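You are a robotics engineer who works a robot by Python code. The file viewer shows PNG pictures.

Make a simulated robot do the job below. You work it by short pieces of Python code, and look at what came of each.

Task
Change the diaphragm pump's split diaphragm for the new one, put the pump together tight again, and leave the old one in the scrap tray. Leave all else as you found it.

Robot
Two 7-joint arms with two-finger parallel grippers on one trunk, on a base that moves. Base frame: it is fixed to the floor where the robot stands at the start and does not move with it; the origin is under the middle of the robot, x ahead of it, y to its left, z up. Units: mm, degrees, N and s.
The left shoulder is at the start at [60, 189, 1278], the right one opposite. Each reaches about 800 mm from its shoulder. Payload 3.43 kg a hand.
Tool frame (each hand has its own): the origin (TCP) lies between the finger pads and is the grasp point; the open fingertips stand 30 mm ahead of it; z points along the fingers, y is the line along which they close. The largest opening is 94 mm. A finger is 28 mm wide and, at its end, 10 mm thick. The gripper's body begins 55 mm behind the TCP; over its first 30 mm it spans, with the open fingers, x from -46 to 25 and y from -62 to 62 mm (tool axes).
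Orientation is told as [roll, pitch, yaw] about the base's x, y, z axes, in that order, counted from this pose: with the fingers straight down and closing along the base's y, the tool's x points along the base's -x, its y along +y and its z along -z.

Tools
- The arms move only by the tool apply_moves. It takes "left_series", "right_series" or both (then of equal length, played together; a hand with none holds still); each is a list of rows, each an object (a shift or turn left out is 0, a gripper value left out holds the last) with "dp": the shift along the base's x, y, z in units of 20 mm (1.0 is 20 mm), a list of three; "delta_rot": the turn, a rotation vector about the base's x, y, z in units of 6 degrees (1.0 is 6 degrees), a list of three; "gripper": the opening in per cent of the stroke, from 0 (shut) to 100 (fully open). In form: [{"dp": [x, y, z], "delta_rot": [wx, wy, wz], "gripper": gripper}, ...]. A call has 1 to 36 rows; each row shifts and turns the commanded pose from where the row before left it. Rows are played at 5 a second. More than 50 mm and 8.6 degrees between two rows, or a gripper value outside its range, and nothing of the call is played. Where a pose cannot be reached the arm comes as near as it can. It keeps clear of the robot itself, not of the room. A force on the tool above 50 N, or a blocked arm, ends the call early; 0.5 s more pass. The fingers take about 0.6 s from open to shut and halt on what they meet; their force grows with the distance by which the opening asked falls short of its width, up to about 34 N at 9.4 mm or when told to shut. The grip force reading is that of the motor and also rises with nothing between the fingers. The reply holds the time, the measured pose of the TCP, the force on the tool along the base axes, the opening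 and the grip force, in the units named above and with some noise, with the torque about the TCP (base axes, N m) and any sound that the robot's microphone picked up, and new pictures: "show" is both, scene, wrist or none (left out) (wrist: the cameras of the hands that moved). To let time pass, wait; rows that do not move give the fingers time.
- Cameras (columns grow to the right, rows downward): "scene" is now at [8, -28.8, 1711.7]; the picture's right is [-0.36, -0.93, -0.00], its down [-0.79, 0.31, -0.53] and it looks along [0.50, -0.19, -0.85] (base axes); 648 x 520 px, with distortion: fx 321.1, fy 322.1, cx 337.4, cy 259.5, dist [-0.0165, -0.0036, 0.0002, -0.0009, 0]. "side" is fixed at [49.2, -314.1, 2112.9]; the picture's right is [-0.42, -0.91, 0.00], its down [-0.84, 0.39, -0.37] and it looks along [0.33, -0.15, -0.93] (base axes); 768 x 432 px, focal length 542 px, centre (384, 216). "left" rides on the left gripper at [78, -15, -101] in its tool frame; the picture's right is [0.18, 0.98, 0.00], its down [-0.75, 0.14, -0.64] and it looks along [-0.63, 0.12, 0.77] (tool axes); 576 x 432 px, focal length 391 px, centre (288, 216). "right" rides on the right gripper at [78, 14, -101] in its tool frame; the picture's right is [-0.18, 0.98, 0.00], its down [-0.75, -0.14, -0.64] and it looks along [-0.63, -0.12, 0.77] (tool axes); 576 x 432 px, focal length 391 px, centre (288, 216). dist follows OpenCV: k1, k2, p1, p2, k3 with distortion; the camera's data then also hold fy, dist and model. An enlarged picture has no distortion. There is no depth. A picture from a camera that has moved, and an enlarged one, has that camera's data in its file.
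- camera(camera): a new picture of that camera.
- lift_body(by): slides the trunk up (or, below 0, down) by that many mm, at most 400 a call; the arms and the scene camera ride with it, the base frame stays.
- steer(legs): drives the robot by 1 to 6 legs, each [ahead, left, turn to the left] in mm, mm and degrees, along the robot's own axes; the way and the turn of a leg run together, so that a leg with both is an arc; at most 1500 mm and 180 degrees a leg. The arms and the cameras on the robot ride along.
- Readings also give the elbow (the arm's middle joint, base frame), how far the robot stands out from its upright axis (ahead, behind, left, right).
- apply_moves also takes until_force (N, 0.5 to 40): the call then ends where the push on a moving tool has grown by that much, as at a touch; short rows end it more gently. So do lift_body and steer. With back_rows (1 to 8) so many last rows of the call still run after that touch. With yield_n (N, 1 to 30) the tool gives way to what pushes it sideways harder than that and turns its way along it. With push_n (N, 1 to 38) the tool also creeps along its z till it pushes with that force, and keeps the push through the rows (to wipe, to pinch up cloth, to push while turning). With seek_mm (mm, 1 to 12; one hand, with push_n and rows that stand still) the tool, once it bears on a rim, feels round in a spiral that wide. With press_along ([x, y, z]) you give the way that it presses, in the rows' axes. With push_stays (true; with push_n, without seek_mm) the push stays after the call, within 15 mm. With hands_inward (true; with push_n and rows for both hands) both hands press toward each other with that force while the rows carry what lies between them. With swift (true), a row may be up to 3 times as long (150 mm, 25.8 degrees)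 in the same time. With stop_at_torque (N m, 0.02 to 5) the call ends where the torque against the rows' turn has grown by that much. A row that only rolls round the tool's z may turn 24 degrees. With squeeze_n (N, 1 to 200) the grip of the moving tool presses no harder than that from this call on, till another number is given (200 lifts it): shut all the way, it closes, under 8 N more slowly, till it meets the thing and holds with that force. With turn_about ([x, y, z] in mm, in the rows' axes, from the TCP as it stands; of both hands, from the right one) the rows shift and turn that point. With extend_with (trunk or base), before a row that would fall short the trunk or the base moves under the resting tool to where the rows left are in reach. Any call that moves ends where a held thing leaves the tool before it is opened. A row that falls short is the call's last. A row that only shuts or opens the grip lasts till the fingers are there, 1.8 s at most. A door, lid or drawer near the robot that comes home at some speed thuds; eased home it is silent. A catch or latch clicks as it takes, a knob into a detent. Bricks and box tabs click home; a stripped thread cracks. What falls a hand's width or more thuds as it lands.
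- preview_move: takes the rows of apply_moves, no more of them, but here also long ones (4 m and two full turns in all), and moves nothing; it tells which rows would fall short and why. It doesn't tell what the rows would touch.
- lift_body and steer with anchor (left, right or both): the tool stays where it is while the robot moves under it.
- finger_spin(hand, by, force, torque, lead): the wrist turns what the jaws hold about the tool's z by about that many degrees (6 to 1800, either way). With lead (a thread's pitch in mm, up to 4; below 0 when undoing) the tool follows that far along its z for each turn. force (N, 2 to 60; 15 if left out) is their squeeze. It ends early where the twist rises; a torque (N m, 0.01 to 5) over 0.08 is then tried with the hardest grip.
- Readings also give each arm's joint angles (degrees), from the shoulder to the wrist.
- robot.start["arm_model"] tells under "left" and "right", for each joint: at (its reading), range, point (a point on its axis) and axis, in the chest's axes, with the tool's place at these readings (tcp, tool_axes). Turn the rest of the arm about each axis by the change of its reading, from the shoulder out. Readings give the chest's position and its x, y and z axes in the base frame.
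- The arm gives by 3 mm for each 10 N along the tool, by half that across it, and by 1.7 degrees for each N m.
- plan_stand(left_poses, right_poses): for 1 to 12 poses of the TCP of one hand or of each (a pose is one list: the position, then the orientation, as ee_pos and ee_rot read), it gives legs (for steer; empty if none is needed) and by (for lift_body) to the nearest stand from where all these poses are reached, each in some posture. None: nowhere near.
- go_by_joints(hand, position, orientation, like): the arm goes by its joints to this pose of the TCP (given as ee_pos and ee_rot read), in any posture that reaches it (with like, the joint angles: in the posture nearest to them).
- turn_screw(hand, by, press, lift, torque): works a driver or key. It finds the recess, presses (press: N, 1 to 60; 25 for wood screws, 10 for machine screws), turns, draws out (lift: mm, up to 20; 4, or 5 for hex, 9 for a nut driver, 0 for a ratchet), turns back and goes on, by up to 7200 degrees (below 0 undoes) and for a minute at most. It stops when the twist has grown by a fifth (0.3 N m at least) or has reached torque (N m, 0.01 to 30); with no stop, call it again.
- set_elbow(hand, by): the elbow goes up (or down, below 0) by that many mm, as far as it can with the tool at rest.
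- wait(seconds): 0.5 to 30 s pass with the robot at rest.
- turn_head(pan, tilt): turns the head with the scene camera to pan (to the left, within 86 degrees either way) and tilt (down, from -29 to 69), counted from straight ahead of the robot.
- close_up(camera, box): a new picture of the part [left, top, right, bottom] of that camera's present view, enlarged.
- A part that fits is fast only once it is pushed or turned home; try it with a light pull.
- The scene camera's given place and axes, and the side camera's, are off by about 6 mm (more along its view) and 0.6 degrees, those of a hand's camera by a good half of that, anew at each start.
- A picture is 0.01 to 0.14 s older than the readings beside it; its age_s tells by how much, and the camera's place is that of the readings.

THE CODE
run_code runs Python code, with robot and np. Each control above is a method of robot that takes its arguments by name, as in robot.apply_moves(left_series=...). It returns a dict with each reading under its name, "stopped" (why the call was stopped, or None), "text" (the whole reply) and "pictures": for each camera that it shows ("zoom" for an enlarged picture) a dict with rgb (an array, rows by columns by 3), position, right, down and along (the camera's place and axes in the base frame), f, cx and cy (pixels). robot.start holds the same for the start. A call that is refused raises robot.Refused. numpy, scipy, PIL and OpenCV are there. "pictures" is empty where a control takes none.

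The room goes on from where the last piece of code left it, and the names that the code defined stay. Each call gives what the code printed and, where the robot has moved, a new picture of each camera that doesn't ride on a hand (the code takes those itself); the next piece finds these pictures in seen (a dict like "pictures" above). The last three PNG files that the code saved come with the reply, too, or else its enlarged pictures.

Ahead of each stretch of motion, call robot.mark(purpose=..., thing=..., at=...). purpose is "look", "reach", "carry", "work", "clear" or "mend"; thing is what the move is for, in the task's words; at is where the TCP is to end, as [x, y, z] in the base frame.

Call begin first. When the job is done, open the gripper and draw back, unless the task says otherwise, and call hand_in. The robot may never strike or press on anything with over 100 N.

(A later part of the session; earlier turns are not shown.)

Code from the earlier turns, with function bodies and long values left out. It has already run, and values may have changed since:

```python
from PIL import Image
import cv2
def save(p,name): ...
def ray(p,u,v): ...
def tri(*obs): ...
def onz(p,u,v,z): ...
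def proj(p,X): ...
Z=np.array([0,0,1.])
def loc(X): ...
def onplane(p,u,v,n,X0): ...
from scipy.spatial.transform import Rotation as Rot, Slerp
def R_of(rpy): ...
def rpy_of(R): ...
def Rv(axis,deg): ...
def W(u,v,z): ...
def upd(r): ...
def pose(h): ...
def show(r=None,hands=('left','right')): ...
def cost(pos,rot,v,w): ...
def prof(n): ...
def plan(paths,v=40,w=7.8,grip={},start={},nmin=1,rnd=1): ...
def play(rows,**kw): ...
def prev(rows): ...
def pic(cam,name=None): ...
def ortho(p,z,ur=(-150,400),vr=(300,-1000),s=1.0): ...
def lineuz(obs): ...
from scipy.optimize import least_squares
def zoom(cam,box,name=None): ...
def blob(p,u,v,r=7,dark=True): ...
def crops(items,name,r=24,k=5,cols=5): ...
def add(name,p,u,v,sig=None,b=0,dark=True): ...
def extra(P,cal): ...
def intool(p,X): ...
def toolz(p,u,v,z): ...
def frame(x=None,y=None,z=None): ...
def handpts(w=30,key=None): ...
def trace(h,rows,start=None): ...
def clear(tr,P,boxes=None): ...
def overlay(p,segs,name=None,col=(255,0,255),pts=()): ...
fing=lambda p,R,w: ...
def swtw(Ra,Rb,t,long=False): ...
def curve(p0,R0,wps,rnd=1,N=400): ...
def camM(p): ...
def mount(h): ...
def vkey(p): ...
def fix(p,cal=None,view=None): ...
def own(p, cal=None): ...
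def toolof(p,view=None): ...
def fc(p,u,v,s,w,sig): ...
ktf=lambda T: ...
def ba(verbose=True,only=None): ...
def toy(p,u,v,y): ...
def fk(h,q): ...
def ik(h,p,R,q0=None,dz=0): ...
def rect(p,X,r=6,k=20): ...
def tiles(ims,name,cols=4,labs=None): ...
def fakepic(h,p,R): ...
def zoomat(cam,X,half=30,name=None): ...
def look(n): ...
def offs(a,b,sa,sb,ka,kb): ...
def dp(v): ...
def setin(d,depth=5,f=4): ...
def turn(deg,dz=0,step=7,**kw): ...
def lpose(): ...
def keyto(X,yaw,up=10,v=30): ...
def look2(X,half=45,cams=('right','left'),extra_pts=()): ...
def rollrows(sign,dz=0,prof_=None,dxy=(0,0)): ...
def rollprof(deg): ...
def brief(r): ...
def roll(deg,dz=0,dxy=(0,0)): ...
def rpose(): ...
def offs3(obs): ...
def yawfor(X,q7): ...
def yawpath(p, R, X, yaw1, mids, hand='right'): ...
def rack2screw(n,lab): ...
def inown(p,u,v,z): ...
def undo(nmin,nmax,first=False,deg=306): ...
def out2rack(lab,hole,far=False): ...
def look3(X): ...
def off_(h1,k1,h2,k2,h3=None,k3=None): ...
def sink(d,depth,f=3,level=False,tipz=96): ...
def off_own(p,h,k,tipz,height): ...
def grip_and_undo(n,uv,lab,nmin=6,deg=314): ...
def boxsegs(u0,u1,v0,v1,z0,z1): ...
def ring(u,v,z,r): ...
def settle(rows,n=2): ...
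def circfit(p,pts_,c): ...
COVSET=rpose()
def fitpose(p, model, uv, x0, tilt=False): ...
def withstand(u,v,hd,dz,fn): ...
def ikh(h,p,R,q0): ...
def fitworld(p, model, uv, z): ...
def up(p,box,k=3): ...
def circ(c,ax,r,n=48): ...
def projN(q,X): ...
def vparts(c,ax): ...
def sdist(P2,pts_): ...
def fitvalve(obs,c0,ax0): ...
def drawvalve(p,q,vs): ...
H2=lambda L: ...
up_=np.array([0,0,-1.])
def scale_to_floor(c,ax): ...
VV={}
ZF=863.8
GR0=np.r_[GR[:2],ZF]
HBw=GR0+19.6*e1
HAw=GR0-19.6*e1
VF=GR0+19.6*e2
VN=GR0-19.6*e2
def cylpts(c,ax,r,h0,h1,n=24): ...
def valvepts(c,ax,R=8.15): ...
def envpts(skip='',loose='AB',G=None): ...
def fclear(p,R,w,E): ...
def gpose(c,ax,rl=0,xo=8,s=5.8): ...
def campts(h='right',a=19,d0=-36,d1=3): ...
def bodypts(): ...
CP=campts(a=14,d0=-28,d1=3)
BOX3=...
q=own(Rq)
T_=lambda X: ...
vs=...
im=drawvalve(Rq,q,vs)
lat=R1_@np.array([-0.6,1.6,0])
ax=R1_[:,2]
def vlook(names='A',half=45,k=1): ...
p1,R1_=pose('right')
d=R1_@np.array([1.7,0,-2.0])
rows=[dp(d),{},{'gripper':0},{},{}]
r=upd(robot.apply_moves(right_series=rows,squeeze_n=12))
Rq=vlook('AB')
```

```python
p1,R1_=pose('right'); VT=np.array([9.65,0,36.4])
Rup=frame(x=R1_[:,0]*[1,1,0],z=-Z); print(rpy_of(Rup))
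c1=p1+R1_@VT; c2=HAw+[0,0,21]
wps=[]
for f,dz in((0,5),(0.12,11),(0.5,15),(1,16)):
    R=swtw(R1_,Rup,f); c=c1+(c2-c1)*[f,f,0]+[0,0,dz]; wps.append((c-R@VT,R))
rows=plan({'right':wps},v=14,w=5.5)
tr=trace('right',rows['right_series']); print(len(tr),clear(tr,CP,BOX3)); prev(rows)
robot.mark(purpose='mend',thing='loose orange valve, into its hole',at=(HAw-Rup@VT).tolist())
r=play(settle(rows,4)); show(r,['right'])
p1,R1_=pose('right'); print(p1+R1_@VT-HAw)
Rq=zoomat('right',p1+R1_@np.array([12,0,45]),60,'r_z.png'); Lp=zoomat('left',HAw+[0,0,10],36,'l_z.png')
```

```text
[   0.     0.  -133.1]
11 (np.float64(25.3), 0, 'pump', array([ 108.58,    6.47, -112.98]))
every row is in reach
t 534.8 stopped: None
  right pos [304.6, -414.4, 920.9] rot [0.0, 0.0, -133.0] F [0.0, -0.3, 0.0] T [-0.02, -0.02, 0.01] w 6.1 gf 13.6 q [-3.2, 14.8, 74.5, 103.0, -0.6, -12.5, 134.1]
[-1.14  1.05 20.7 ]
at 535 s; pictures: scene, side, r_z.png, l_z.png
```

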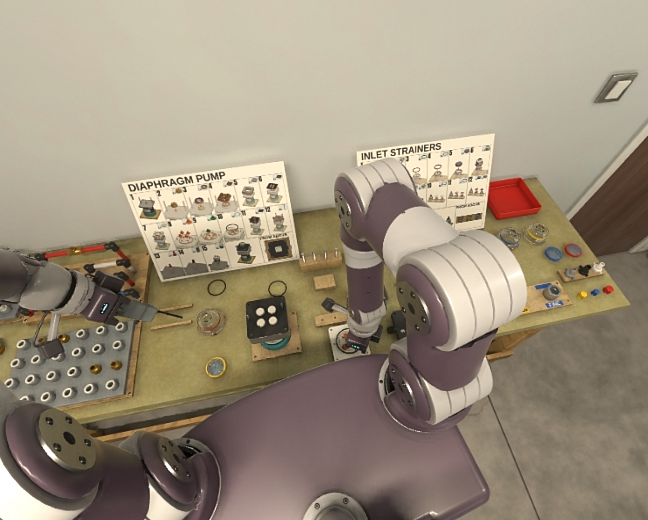

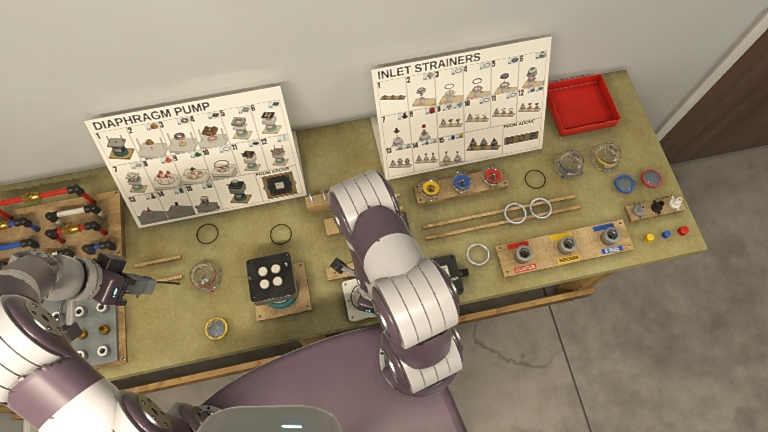

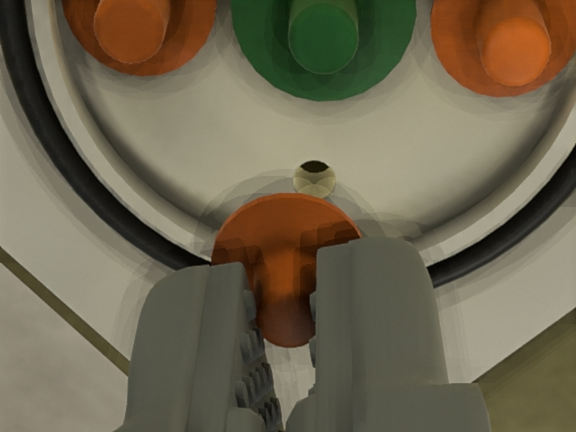

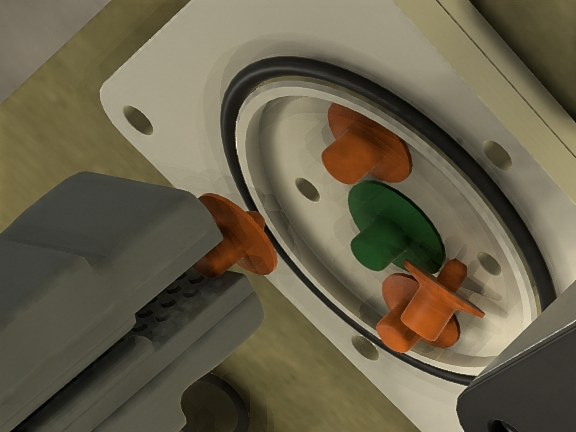

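```python
Rq=zoomat('right',p1+R1_@np.array([12,0,41]),36)
Image.fromarray(up(Rq,(96,20,480,400),3)).save('a.png')
Image.fromarray(up(Lp,(170,150,350,300),6)).save('b.png')
```

```text
at 535 s; pictures: a.png, b.png
```

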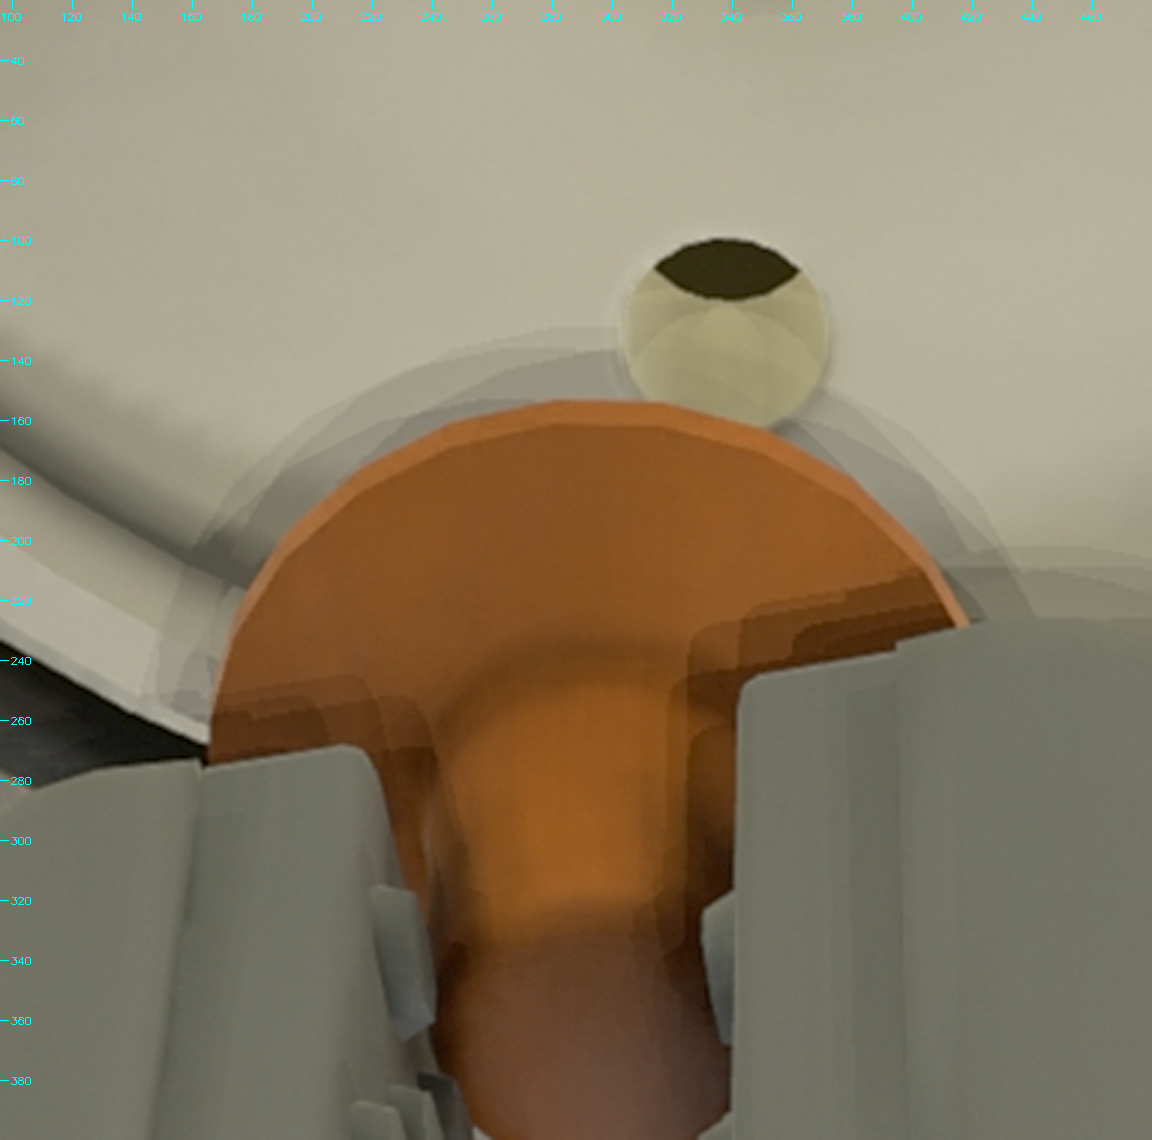

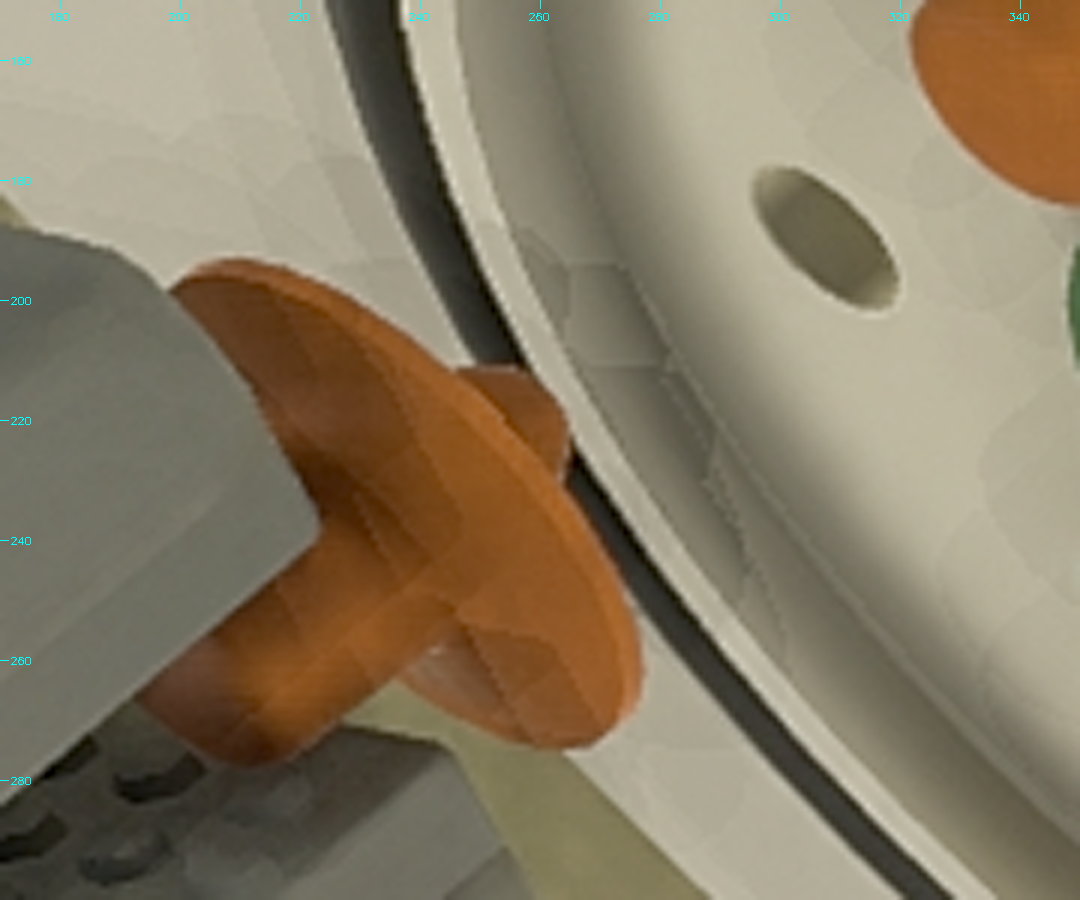

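```python
def left_in_right(Lp,X_tool,uv):
    p1,R1_=pose('right'); ql=fix(Lp); q=dict(ql)
    q['position']=R1_.T@(np.array(ql['position'])-p1)
    for k in('right','down','along'): q[k]=R1_.T@np.array(ql[k])
    e=np.array(uv)-proj(q,X_tool); dist=(X_tool-q['position'])@q['along']
    sh=(e[0]*q['right']+e[1]*q['down'])*dist/q['f']; q['position']=q['position']-sh
    return q,sh
def UP(L,x0,y0,k): return (np.array(L,float)+0.5)/k-0.5+[x0,y0]
zf=p1[2]-ZF
hole=inown(Rq,*UP([(725,335)],96,20,3)[0],zf); print('hole',hole, 'pred',R1_.T@(HAw-p1))
ql,sh=left_in_right(Lp,hole,UP([(826,238)],170,150,6)[0]); print(sh)
rd=UP([(208,745),(228,640),(280,545),(355,472),(455,422),(555,400),(660,403),(765,425),(850,475),(925,548),(968,620)],96,20,3)
ld=UP([(175,287),(205,264),(245,258),(300,272),(370,308),(450,367),(560,482),(610,560),(638,630),(642,680),(625,722),(585,748),(530,746),(470,725),(405,688)],170,150,6)
ls=UP([(390,690),(345,722),(285,758),(245,766),(195,750),(150,716)],170,150,6)
c,ax,e=fitvalve([(own(Rq),'disc',rd),(ql,'disc',ld),(ql,'stem',ls)],VT,up_); print(c,ax,e,'tail',c-6*ax,'off',(c-6*ax-hole))
c2,ax2,e=fitvalve([(own(Rq),'disc',rd)],VT,up_); print(c2,ax2,e)
print('disc on z=36.4',least_squares(lambda x:sdist(projN(own(Rq),vparts(np.r_[x,36.4],up_)['disc']),rd),[9.6,0]).x)
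Image.fromarray(np.hstack([drawvalve(Rq,own(Rq),[(c,ax)]),drawvalve(Lp,ql,[(c,ax)])])).save('a.png')
```

```text
hole [ 9.14  2.47 57.1 ] pred [ 9.66  1.55 57.1 ]
[ 0.4   0.45 -0.55]
[ 9.65  0.09 36.59] [-0.08  0.01 -1.  ] 0.1739569977611007 tail [10.13  0.04 42.57] off [  0.98  -2.44 -14.53]
[10.28  0.24 35.02] [-0.07  0.03 -1.  ] 0.07856652412828911
disc on z=36.4 [9.49 0.11]
at 535 s; pictures: a.png
```

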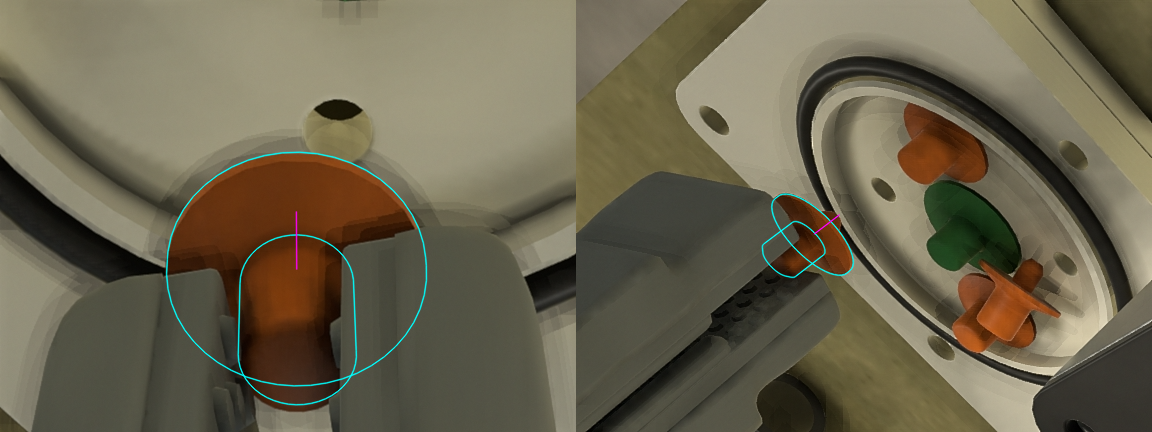

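```python
TL=c-6*ax; VAX=ax.copy(); VC=c.copy()
HOLE=p1+R1_@hole
axw=R1_@VAX; rv=np.cross(axw,Z); Rn=Rot.from_rotvec(rv*0.9).as_matrix()@R1_
tgt=HOLE+[0,0,2.5]-Rn@TL
rows=plan({'right':[(tgt,Rn)]},v=4,w=3)
r=play(settle(rows,3)); brief(r)
p2,R2=pose('right'); print('tail-hole by readings',p2+R2@TL-HOLE, R2@VAX)
Lp2=zoomat('left',HAw+[0,0,10],36); Rq2=zoomat('right',p2+R2@np.array([18,0,41]),60)
Image.fromarray(np.hstack([Rq2['rgb'],Lp2['rgb']])).save('a.png')
Image.fromarray(up(Lp2,(200,130,380,280),6)).save('b.png')
```

```text
t 536.3 pos [308.5, -415.5, 909.9] rot [0.7, -4.0, -132.8] F [0.14, -0.67, 0.08] T [-0.03, -0.02, 0.02] w 6.1 gf 13.7 q7 119.4 None
tail-hole by readings [ 1.11 -1.24  2.93] [-0.01 -0.    1.  ]
at 536 s; pictures: scene, side, a.png, b.png
```

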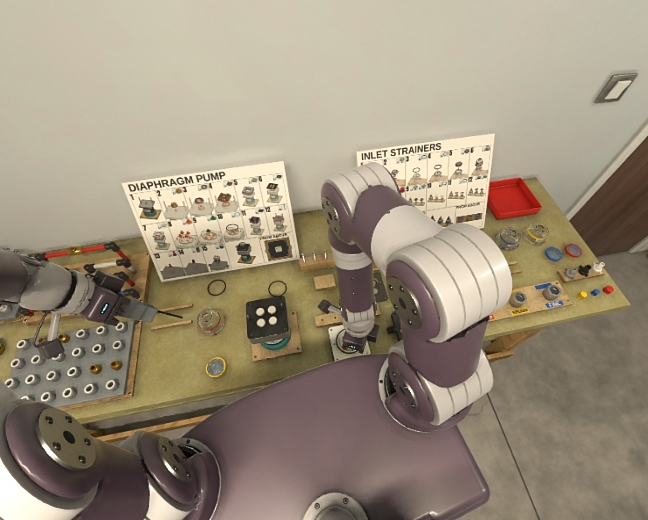

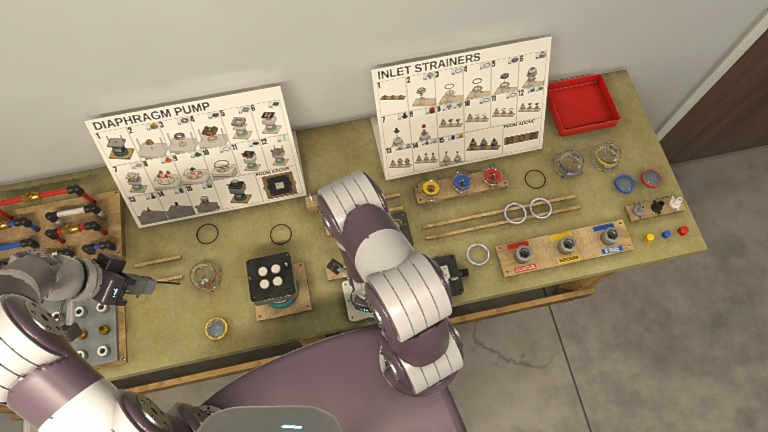

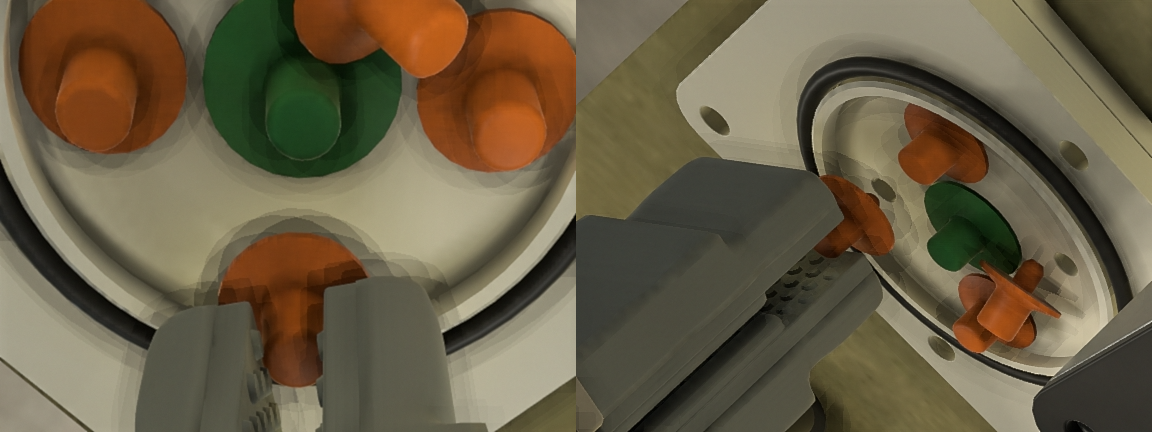

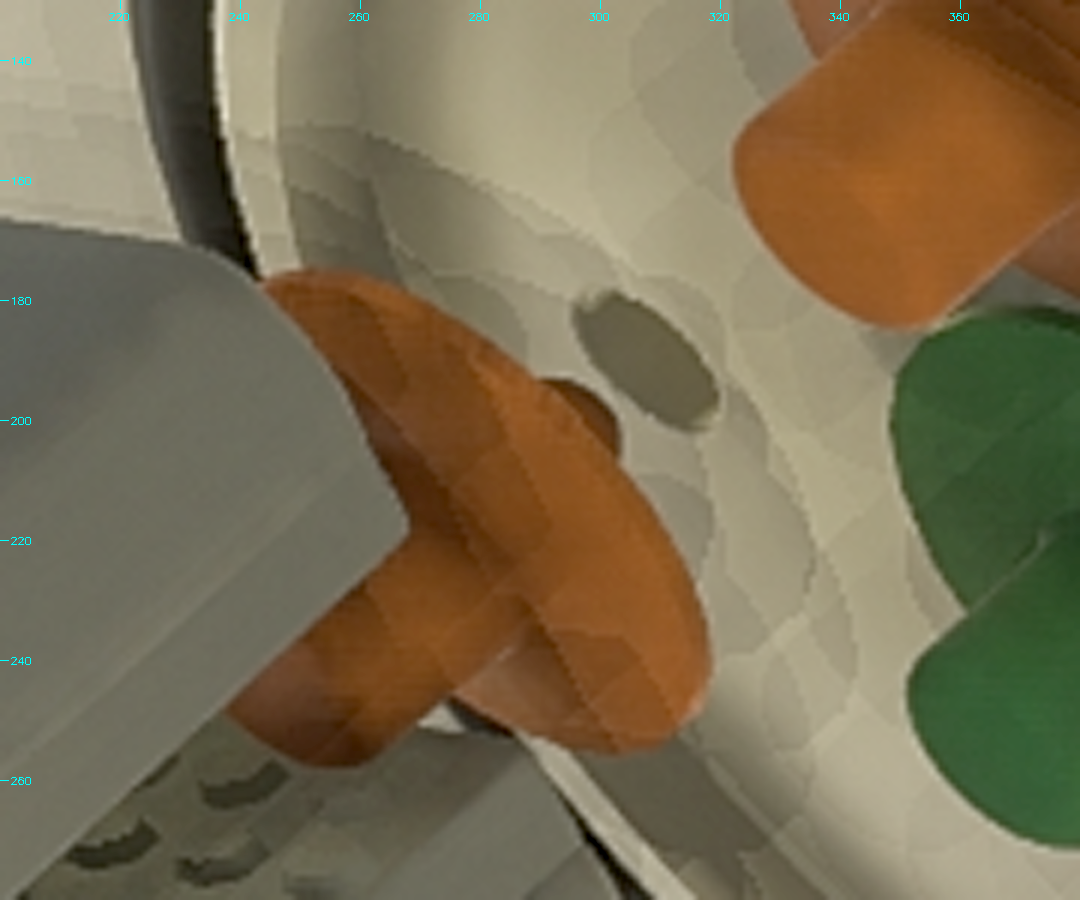

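```python
def worldown(p):
    q=own(p); tp,tR=p['tp'],p['tR']; w=dict(q); w['position']=tp+tR@np.array(q['position'])
    for k in('right','down','along'): w[k]=tR@np.array(q[k])
    return w
def colmask(p,col):
    im=p['rgb'].astype(float); r,g,b=im[...,0],im[...,1],im[...,2]
    return ((r>1.35*g)&(r>2*b)) if col=='o' else ((g>1.25*r)&(g>1.15*b))
def discfit(p,w,X0,col,R):
    # fit the outline of a seated disc against the pale floor
    m=colmask(p,col); other=colmask(p,'o' if col=='g' else 'g'); X=np.array(X0,float)
    cs,_=cv2.findContours(m.astype('u1'),cv2.RETR_LIST,cv2.CHAIN_APPROX_NONE); P=np.vstack([c[:,0] for c in cs]).astype(float)
    Hh,Ww=m.shape; P=P[(P[:,0]>2)&(P[:,0]<Ww-3)&(P[:,1]>2)&(P[:,1]<Hh-3)]
    Q=np.array([onz(w,u,v,X[2]+0.45) for u,v in P])[:,:2]
    for tol in(2.5,1.2,0.5):
        k=np.abs(np.linalg.norm(Q-X[:2],axis=1)-R)<tol
        s=least_squares(lambda x:np.linalg.norm(Q[k]-x[:2],axis=1)-x[2],[*X[:2],R],loss='soft_l1',f_scale=0.1); X[:2]=s.x[:2]; R=s.x[2]
    return X,round(R,2),int(k.sum())
w2=worldown(Rq2)
fF=discfit(Rq2,w2,VF,'o',8.15); fG=discfit(Rq2,w2,GR0,'g',9.8); fN=discfit(Rq2,w2,VN,'o',8.15); print(fF,fG,fN,np.linalg.norm(fF[0]-fN[0]))
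e2n=(fF[0]-fN[0]); e2n/=np.linalg.norm(e2n); e1n=np.cross(e2n,Z); G=(fF[0]+fN[0]+fG[0])/3
hA=G-e1n*19.7; print('hole',hA,HOLE,'tail-hole',p2+R2@TL-hA)
ql,sh=left_in_right(Lp2,R2.T@(hA-p2),UP([(646,360)],200,130,6)[0])
Image.fromarray(cv2.resize(drawvalve(Lp2,ql,[(VC,VAX)])[130:280,200:380],None,fx=5,fy=5,interpolation=cv2.INTER_CUBIC)).save('a.png')
```

```text
(array([ 319.17, -383.19,  863.8 ]), np.float64(8.25), 375) (array([ 330.  , -399.61,  863.8 ]), np.float64(9.85), 374) (array([ 340.93, -416.13,  863.8 ]), np.float64(8.31), 329) 39.47903820613913
hole [ 313.59 -410.5   863.8 ] [ 312.64 -409.4   863.8 ] tail-hole [ 0.16 -0.15  2.93]
at 536 s; pictures: a.png
```

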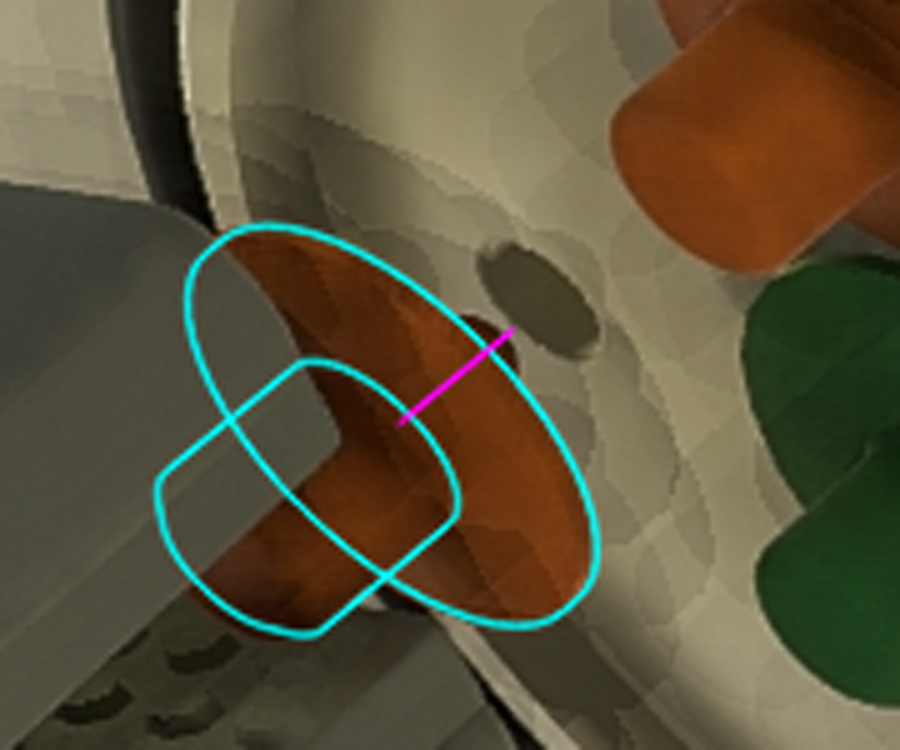

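```python
z0=pose('right')[0][2]
rows=[dp([-0.1,0.1,-1.5])]+[dp([0,0,-1.5])]*3+[dp([0,0,-1])]*6
r=upd(robot.apply_moves(right_series=rows,until_force=7)); brief(r); print(r['text'][-600:])
p3,R3=pose('right'); print('disc above floor',(p3+R3@VC)[2]-ZF)
Lp2=zoomat('left',HAw+[0,0,10],36); Rq2=zoomat('right',p3+R3@np.array([18,0,41]),60)
Image.fromarray(np.hstack([Rq2['rgb'],Lp2['rgb']])).save('a.png')
```

```text
t 538.5 pos [309.1, -415.5, 903.4] rot [0.3, -4.1, -132.9] F [-0.6, -0.4, -1.6] T [0.01, 0.0, -0.03] w 6.1 gf 14.1 q7 119.5 stopped in row 8 (right hand): the force on the tool changed by as much as was asked; the commanded pose now lies on the row's line, as far along as the tool got
s: [-6.6, 21.0, 72.9, 98.4, 17.6, -10.0, 119.5]
right_elbow: [338.6, -406.9, 1380.8]
right joints allow a turn about the tool's z of: [160.0, -300.0]
trunk travel left (down, up): [-850.0, 140.0]
robot x, y, heading: [76.1, -226.2, -2.8]
stands out: [429.0, 252.0, 376.0, 261.0]
chest position: [78.3, -224.6, 1276.8]
chest axes: [[0.9989, -0.0471, -0.0013], [0.0471, 0.9989, -0.0003], [0.0013, 0.0003, 1.0]]
head pan, tilt: [-21.1, 57.7]
stopped in row 8 (right hand): the force on the tool changed by as much as was asked; the commanded pose now lies on the row's line, as far along as the tool got
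disc above floor 2.412419437929316
at 539 s; pictures: scene, side, a.png
```

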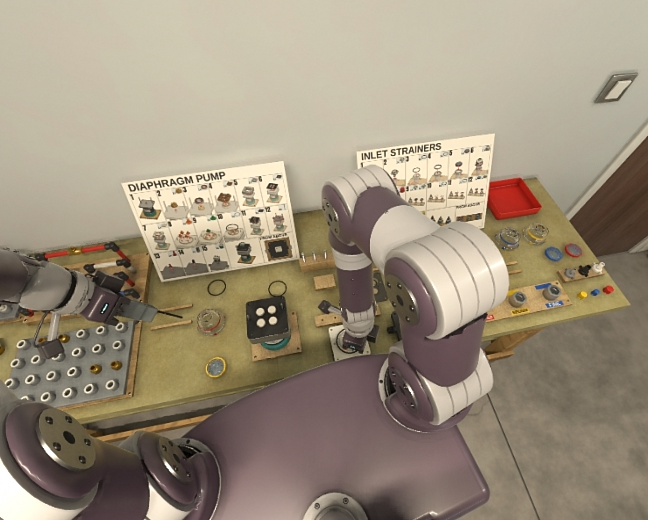

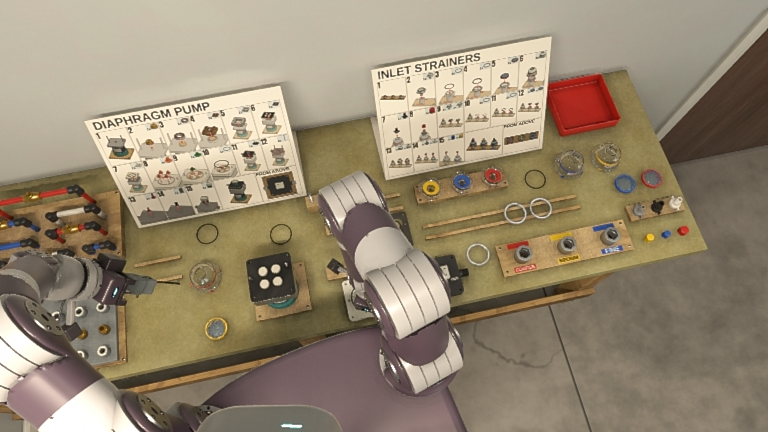

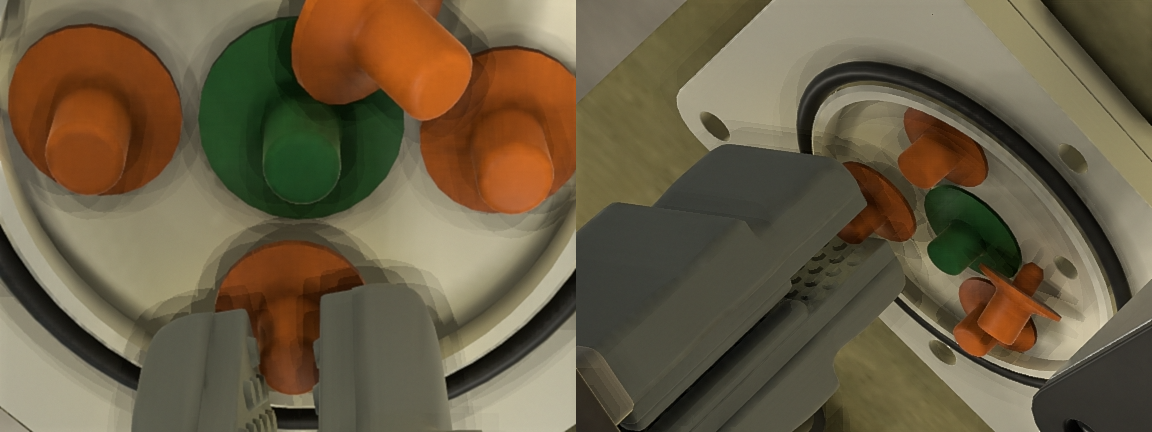

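```python
print(r['text'][:900])
w2=worldown(Rq2)
fF=discfit(Rq2,w2,fF[0],'o',8.25); fG=discfit(Rq2,w2,fG[0],'g',9.85); fN=discfit(Rq2,w2,fN[0],'o',8.25); print(fF,fG,fN,np.linalg.norm(fF[0]-fN[0]))
fA=discfit(Rq2,w2,hA+[0,0,0],'o',8.25); print(fA,np.linalg.norm(fA[0]-fG[0]))
Image.fromarray(up(Lp2,(220,80,480,320),4)).save('b.png')
```

```text
t: 538.5
left_ee_pos: [464.8, -10.7, 1138.6]
left_ee_rot: [-15.5, -18.4, -49.2]
left_force: [-0.6, -0.3, 0.6]
left_wrist_torque: [0.0, 0.01, -0.01]
left_width: 3.1
left_finger_force: 33.5
left_joint angles: [22.0, 6.8, 36.0, 101.8, 30.7, 48.3, -94.3]
left_elbow: [290.7, 11.6, 1529.3]
right_ee_pos: [309.1, -415.5, 903.4]
right_ee_rot: [0.3, -4.1, -132.9]
right_force: [-0.6, -0.4, -1.6]
right_wrist_torque: [0.01, 0.0, -0.03]
right_width: 6.1
right_finger_force: 14.1
right_joint angles: [-6.6, 21.0, 72.9, 98.4, 17.6, -10.0, 119.5]
right_elbow: [338.6, -406.9, 1380.8]
right joints allow a turn about the tool's z of: [160.0, -300.0]
trunk travel left (down, up): [-850.0, 140.0]
robot x, y, heading: [76.1, -226.2, -2.8]
stands out: [429.0, 252.0, 376.0, 261.0]
chest position: [78.3, -224.6, 1276.8]
chest axes: [[0.9989, -0.0471, -0.0013], [0.0471, 0.9989, -0.0003], [0.0013, 0.0003, 1.0]]
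head 
(array([ 319.33, -383.48,  863.8 ]), np.float64(8.3), 487) (array([ 330.23, -399.9 ,  863.8 ]), np.float64(9.9), 446) (array([ 341.17, -416.48,  863.8 ]), np.float64(8.34), 310) 39.57268076610442
(array([ 313.14, -411.2 ,  863.8 ]), np.float64(8.06), 212) 20.49239729917477
at 539 s; pictures: b.png
```

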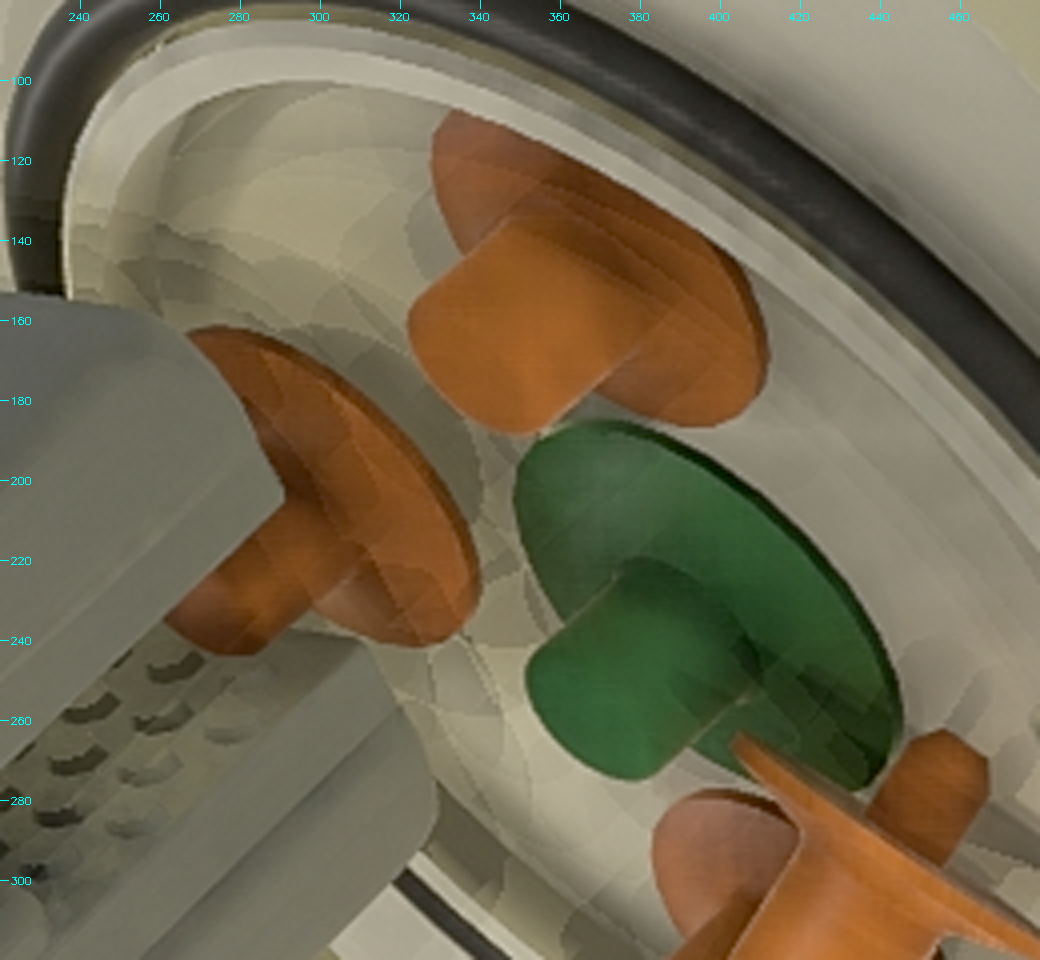

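```python
rows=[dp([0,0,-1])]*6+[{},{}]
r=upd(robot.apply_moves(right_series=rows,until_force=16)); brief(r); print([l for l in r['text'].split('\n') if 'sound' in l or 'click' in l or 'heard' in l])
p3,R3=pose('right'); print('disc above floor',(p3+R3@VC)[2]-ZF)
Lp2=zoomat('left',HAw+[0,0,10],36); Rq2=zoomat('right',p3+R3@np.array([18,0,41]),60)
Image.fromarray(np.hstack([Rq2['rgb'],Lp2['rgb']])).save('a.png')
w2=worldown(Rq2)
fG=discfit(Rq2,w2,fG[0],'g',9.85); fA=discfit(Rq2,w2,hA+[0,0,0],'o',8.25); print(fG,fA,np.linalg.norm(fA[0]-fG[0]))
print([k for k in r.keys()])
```

```text
t 540.5 pos [308.9, -415.2, 899.9] rot [0.6, -3.9, -132.9] F [0.46, -0.8, 11.37] T [0.01, -0.04, 0.0] w 6.1 gf 12.9 q7 120.5 None
['heard: snap']
disc above floor -1.0609185327523392
(array([ 330.25, -399.69,  863.8 ]), np.float64(9.91), 450) (array([ 314.02, -410.42,  863.8 ]), np.float64(8.18), 203) 19.447766515770414
['stopped', 'text', 't', 'left_ee_pos', 'left_ee_rot', 'left_force', 'left_mean force', 'left_wrist_torque', 'left_width', 'left_finger_force', 'left_joint angles', 'left_elbow', 'right_ee_pos', 'right_ee_rot', 'right_force', 'right_mean force', 'right_wrist_torque', 'right_width', 'right_finger_force', 'right_joint angles', 'right_elbow', "right joints allow a turn about the tool's z of", 'trunk travel left (down, up)', 'robot x, y, heading', 'stands out', 'chest position', 'chest axes', 'head pan, tilt', 'heard', 'pictures']
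at 541 s; pictures: scene, side, a.png
```

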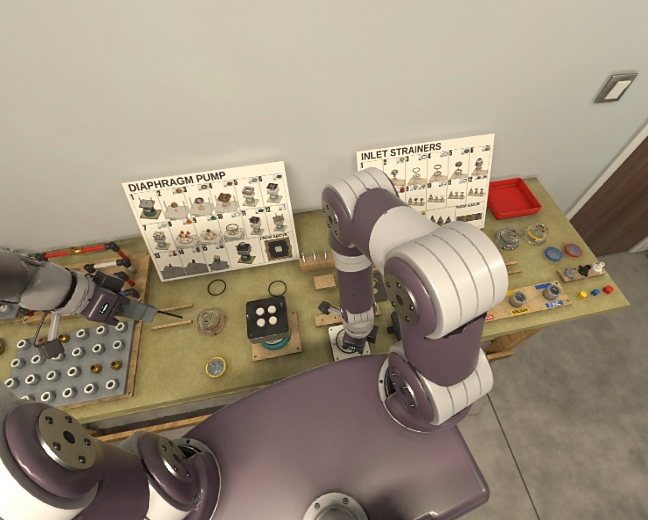

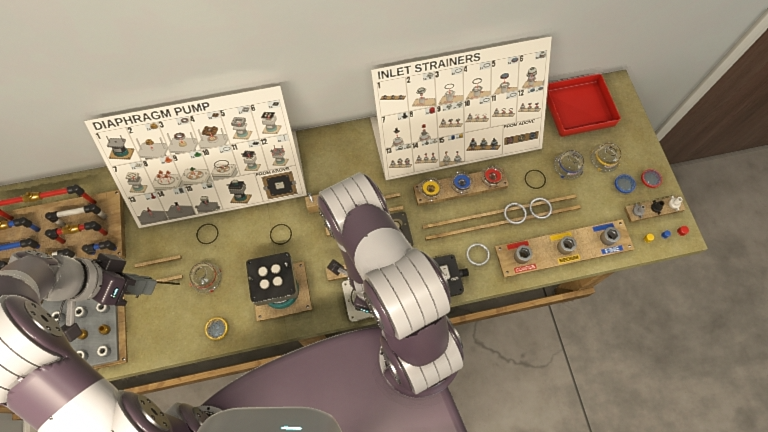

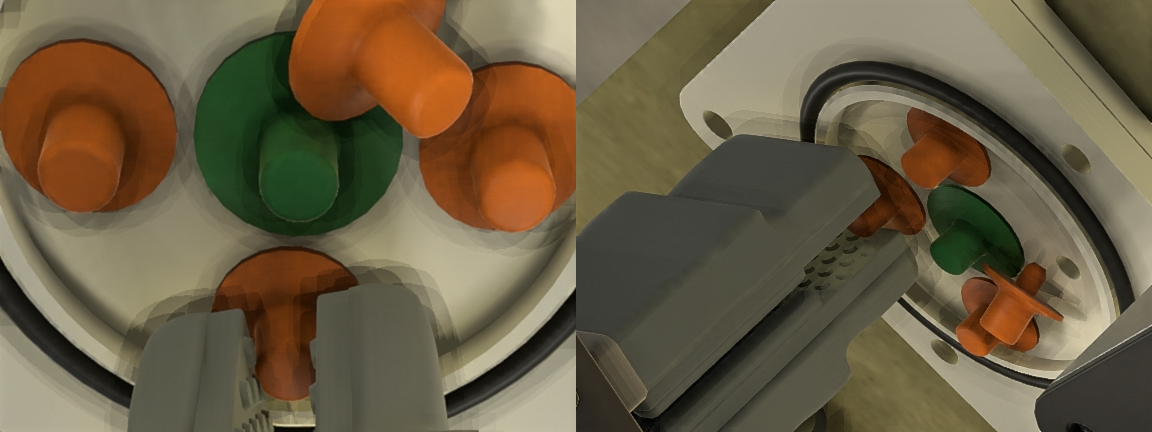

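```python
# plate as it now lies
sh=np.r_[(fG[0]-GR0)[:2],0]*0.7
GR0=GR0+sh; HAw=HAw+sh; HBw=HBw+sh; VF=VF+sh; VN=VN+sh; VV['B']=(VV['B'][0]+sh,VV['B'][1])
pB,RB=gpose(*VV['B'],0,9.5,6.3); print(pB,rpy_of(RB),fclear(pB,RB,12,envpts('B','B')))
p3,R3=pose('right'); pc=p3+[0,0,-3.3]
rows1=[dp([0,0,3.0]),{'gripper':12/94*100},{}]
st=(p3,R3); Rl=R_of([0,0,-128])
rows2=plan({'right':[(p3+[0,0,9],R3),(p3+[2,1,20],Rl)]},v=9,start={'right':st})['right_series']
tr=trace('right',rows2,st); pe,Re=tr[-1]
mid=np.array([339,-397,927.]); d=mid-pe
rows3=roll(195,d[2],d[:2]); tr3=trace('right',rows3,tr[-1])
preB=pB-RB[:,2]*12
rows4=plan({'right':[(preB+[0,0,6],swtw(tr3[-1][1],RB,0.75)),(preB,RB)]},start={'right':tr3[-1]},w=7)['right_series']; tr4=trace('right',rows4,tr3[-1])
al=tr+tr3+tr4; print(len(al),clear(al,CP,BOX3),clear(al,bodypts(),BOX3),[min(fclear(p,R,12,envpts('','B')).values()) for p,R in al])
r=prev({'right_series':rows1+rows2+rows3+rows4})
```

```text
[ 345.56 -414.    902.73] [  0.   -41.43  99.1 ] {'green': np.float64(0.4), 'F': np.float64(12.9), 'N': np.float64(3.0), 'rim': np.float64(3.2), 'floor': np.float64(7.2), 'A': np.float64(9.3)}
27 (np.float64(1.4), 26, 'cover', array([ 86.46,  16.6 , -89.21])) (np.float64(19.2), 26, 'cover', array([ 25.,  62., -55.])) [np.float64(1.5), np.float64(1.5), np.float64(5.9), np.float64(13.1), np.float64(15.8), np.float64(15.8), np.float64(15.1), np.float64(15.1), np.float64(15.2), np.float64(13.9), np.float64(14.1), np.float64(15.0), np.float64(16.1), np.float64(16.5), np.float64(17.3), np.float64(17.7), np.float64(17.7), np.float64(17.4), np.float64(17.1), np.float64(16.9), np.float64(16.8), np.float64(15.6), np.float64(13.3), np.float64(11.1), np.float64(8.6), np.float64(6.7), np.float64(5.8)]
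every row is in reach
at 541 s; pictures: scene, side
```

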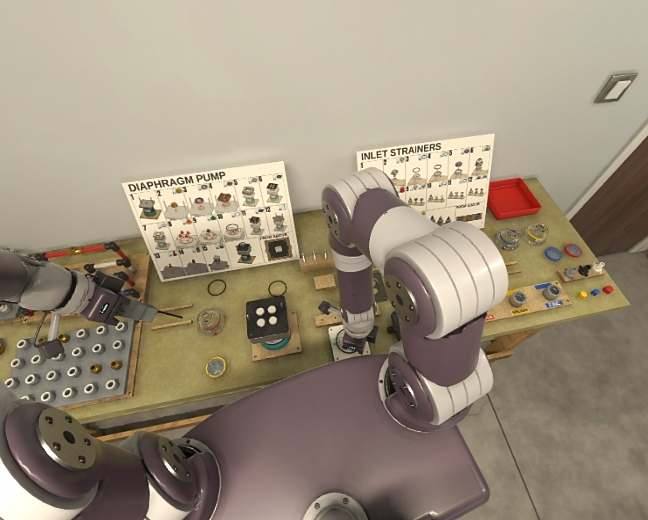

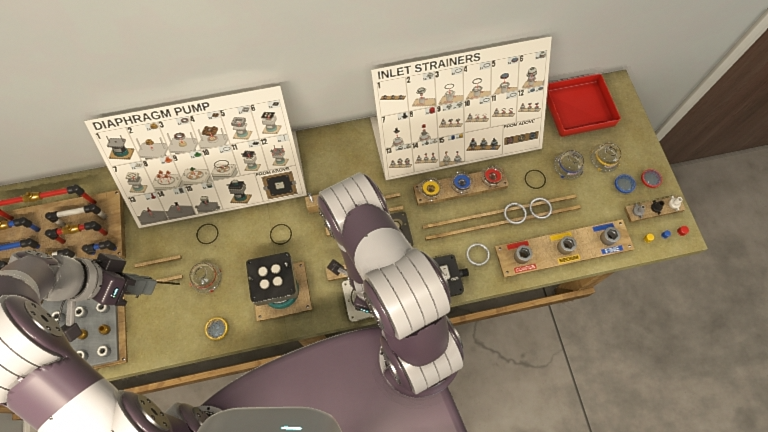

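```python
BOX3['cover']=([-101,-443,850],[-3,-297,872]); BOX3['cswitch']=([-73,-391,850],[-31,-349,916])
print(loc(COVSET if not isinstance(COVSET,tuple) else COVSET[0]))
al2=al+[(pB,RB)]
print(clear(al2,CP,BOX3),clear(al2,bodypts(),BOX3),loc(pB+RB@np.array([87.5,15.8,-112.5])))
X=np.array([loc(pB+RB@c) for c in CP]); print(X.min(0),X.max(0))
```

```text
[ -49.41 -373.19  924.38]
(np.float64(13.3), 27, 'cswitch', array([  93.69,   32.18, -101.09])) (np.float64(58.7), 27, 'cover', array([ 25.,  62., -55.])) [  -2.86 -339.7   929.17]
[ -23.07 -357.83  910.71] [  13.94 -316.56  946.4 ]
at 541 s; pictures: none, as the robot has not moved
```

```python
def heard(r): 
    if r.get('heard'): print('heard',r['heard'])
robot.mark(purpose='mend',thing='second loose orange valve',at=pB.tolist())
r=upd(robot.apply_moves(right_series=rows1+rows2+rows3+rows4+[{}]*3)); heard(r); show(r,['right']); print(preB)
def vlook(names='B',half=55,at=(9.5,0,38),seated=None):
    p1,R1_=pose('right'); T_=lambda X:R1_.T@(X-p1)
    Rq=zoomat('right',p1+R1_@np.array(at),half); q=own(Rq)
    vs=[(T_(VV[n][0]),R1_.T@VV[n][1]) for n in names]+[(T_(X),R1_.T@Z) for X in(seated or (GR0,VF,VN,HAw))]
    im=drawvalve(Rq,q,vs); Image.fromarray(cv2.resize(im,None,fx=2,fy=2,interpolation=cv2.INTER_CUBIC)).save('a.png'); print(vs[0])
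    return Rq
Rq=vlook(at=(9.5,0,46)); Lp=zoomat('left',GR0,36,'l_z.png')
```

```text
Traceback (most recent call last):
  File "code146", line 4, in <module>
    r=upd(robot.apply_moves(right_series=rows1+rows2+rows3+rows4+[{}]*3)); heard(r); show(r,['right']); print(preB)
          ~~~~~~~~~~~~~~~~~^^^^^^^^^^^^^^^^^^^^^^^^^^^^^^^^^^^^^^^^^^^^^
Refused: row 9 steps farther than a row can; nothing moved
at 541 s; pictures: scene, side
```

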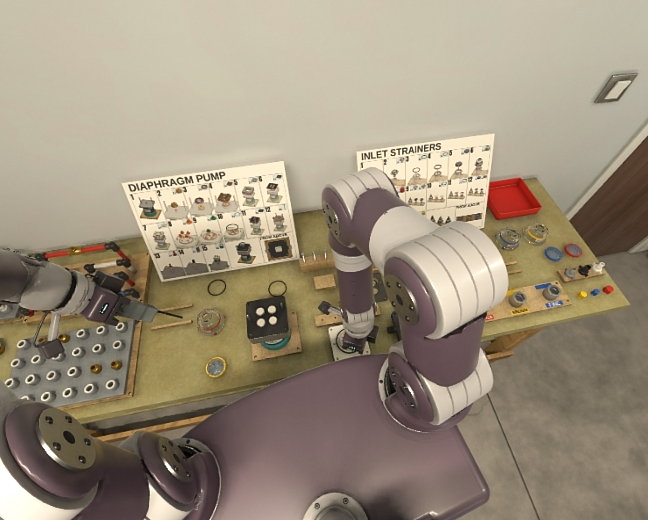

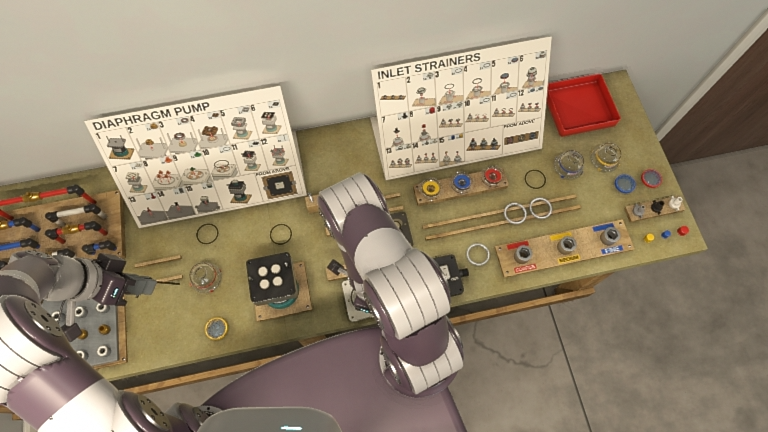

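```python
def heard(r): 
    if r.get('heard'): print('heard',r['heard'])
def vlook(names='B',half=55,at=(9.5,0,38),seated=None):
    p1,R1_=pose('right'); T_=lambda X:R1_.T@(X-p1)
    Rq=zoomat('right',p1+R1_@np.array(at),half); q=own(Rq)
    vs=[(T_(VV[n][0]),R1_.T@VV[n][1]) for n in names]+[(T_(X),R1_.T@Z) for X in(seated or (GR0,VF,VN,HAw))]
    im=drawvalve(Rq,q,vs); Image.fromarray(cv2.resize(im,None,fx=2,fy=2,interpolation=cv2.INTER_CUBIC)).save('a.png'); print(vs[0])
    return Rq
robot.mark(purpose='mend',thing='second loose orange valve',at=pB.tolist())
r=upd(robot.apply_moves(right_series=rows1+rows2)); heard(r); brief(r)
try:
    r=upd(robot.apply_moves(right_series=rows3+rows4+[{}]*3))
except robot.Refused as e:
    print(e); r=play(settle(plan({'right':[(mid,R_of([0,0,-30])),(mid,R_of([0,0,67])),(preB+[0,0,6],swtw(tr3[-1][1],RB,0.75)),(preB,RB)]},w=8.3),3))
heard(r); show(r,['right']); print(preB)
Rq=vlook(at=(9.5,0,46)); Lp=zoomat('left',GR0,36,'l_z.png')
```

```text
t 543.2 pos [312.5, -412.2, 919.3] rot [-0.3, -0.2, -128.0] F [-0.6, 1.1, 0.1] T [-0.05, -0.01, 0.03] w 12.3 gf 0.1 q7 129.2 None
row 2 steps farther than a row can; nothing moved
t 550.3 stopped: None
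  right pos [345.1, -423.1, 911.1] rot [0.0, -41.3, 99.3] F [0.1, -0.3, -0.4] T [-0.01, -0.01, -0.04] w 12.3 gf 0.0 q [27.7, 65.7, 14.9, 113.3, -114.4, -33.9, -19.3]
[ 346.81 -421.84  911.72]
(array([ 8.25, -1.98, 48.49]), array([ 0.,  0., -1.]))
at 550 s; pictures: scene, side, a.png, l_z.png
```

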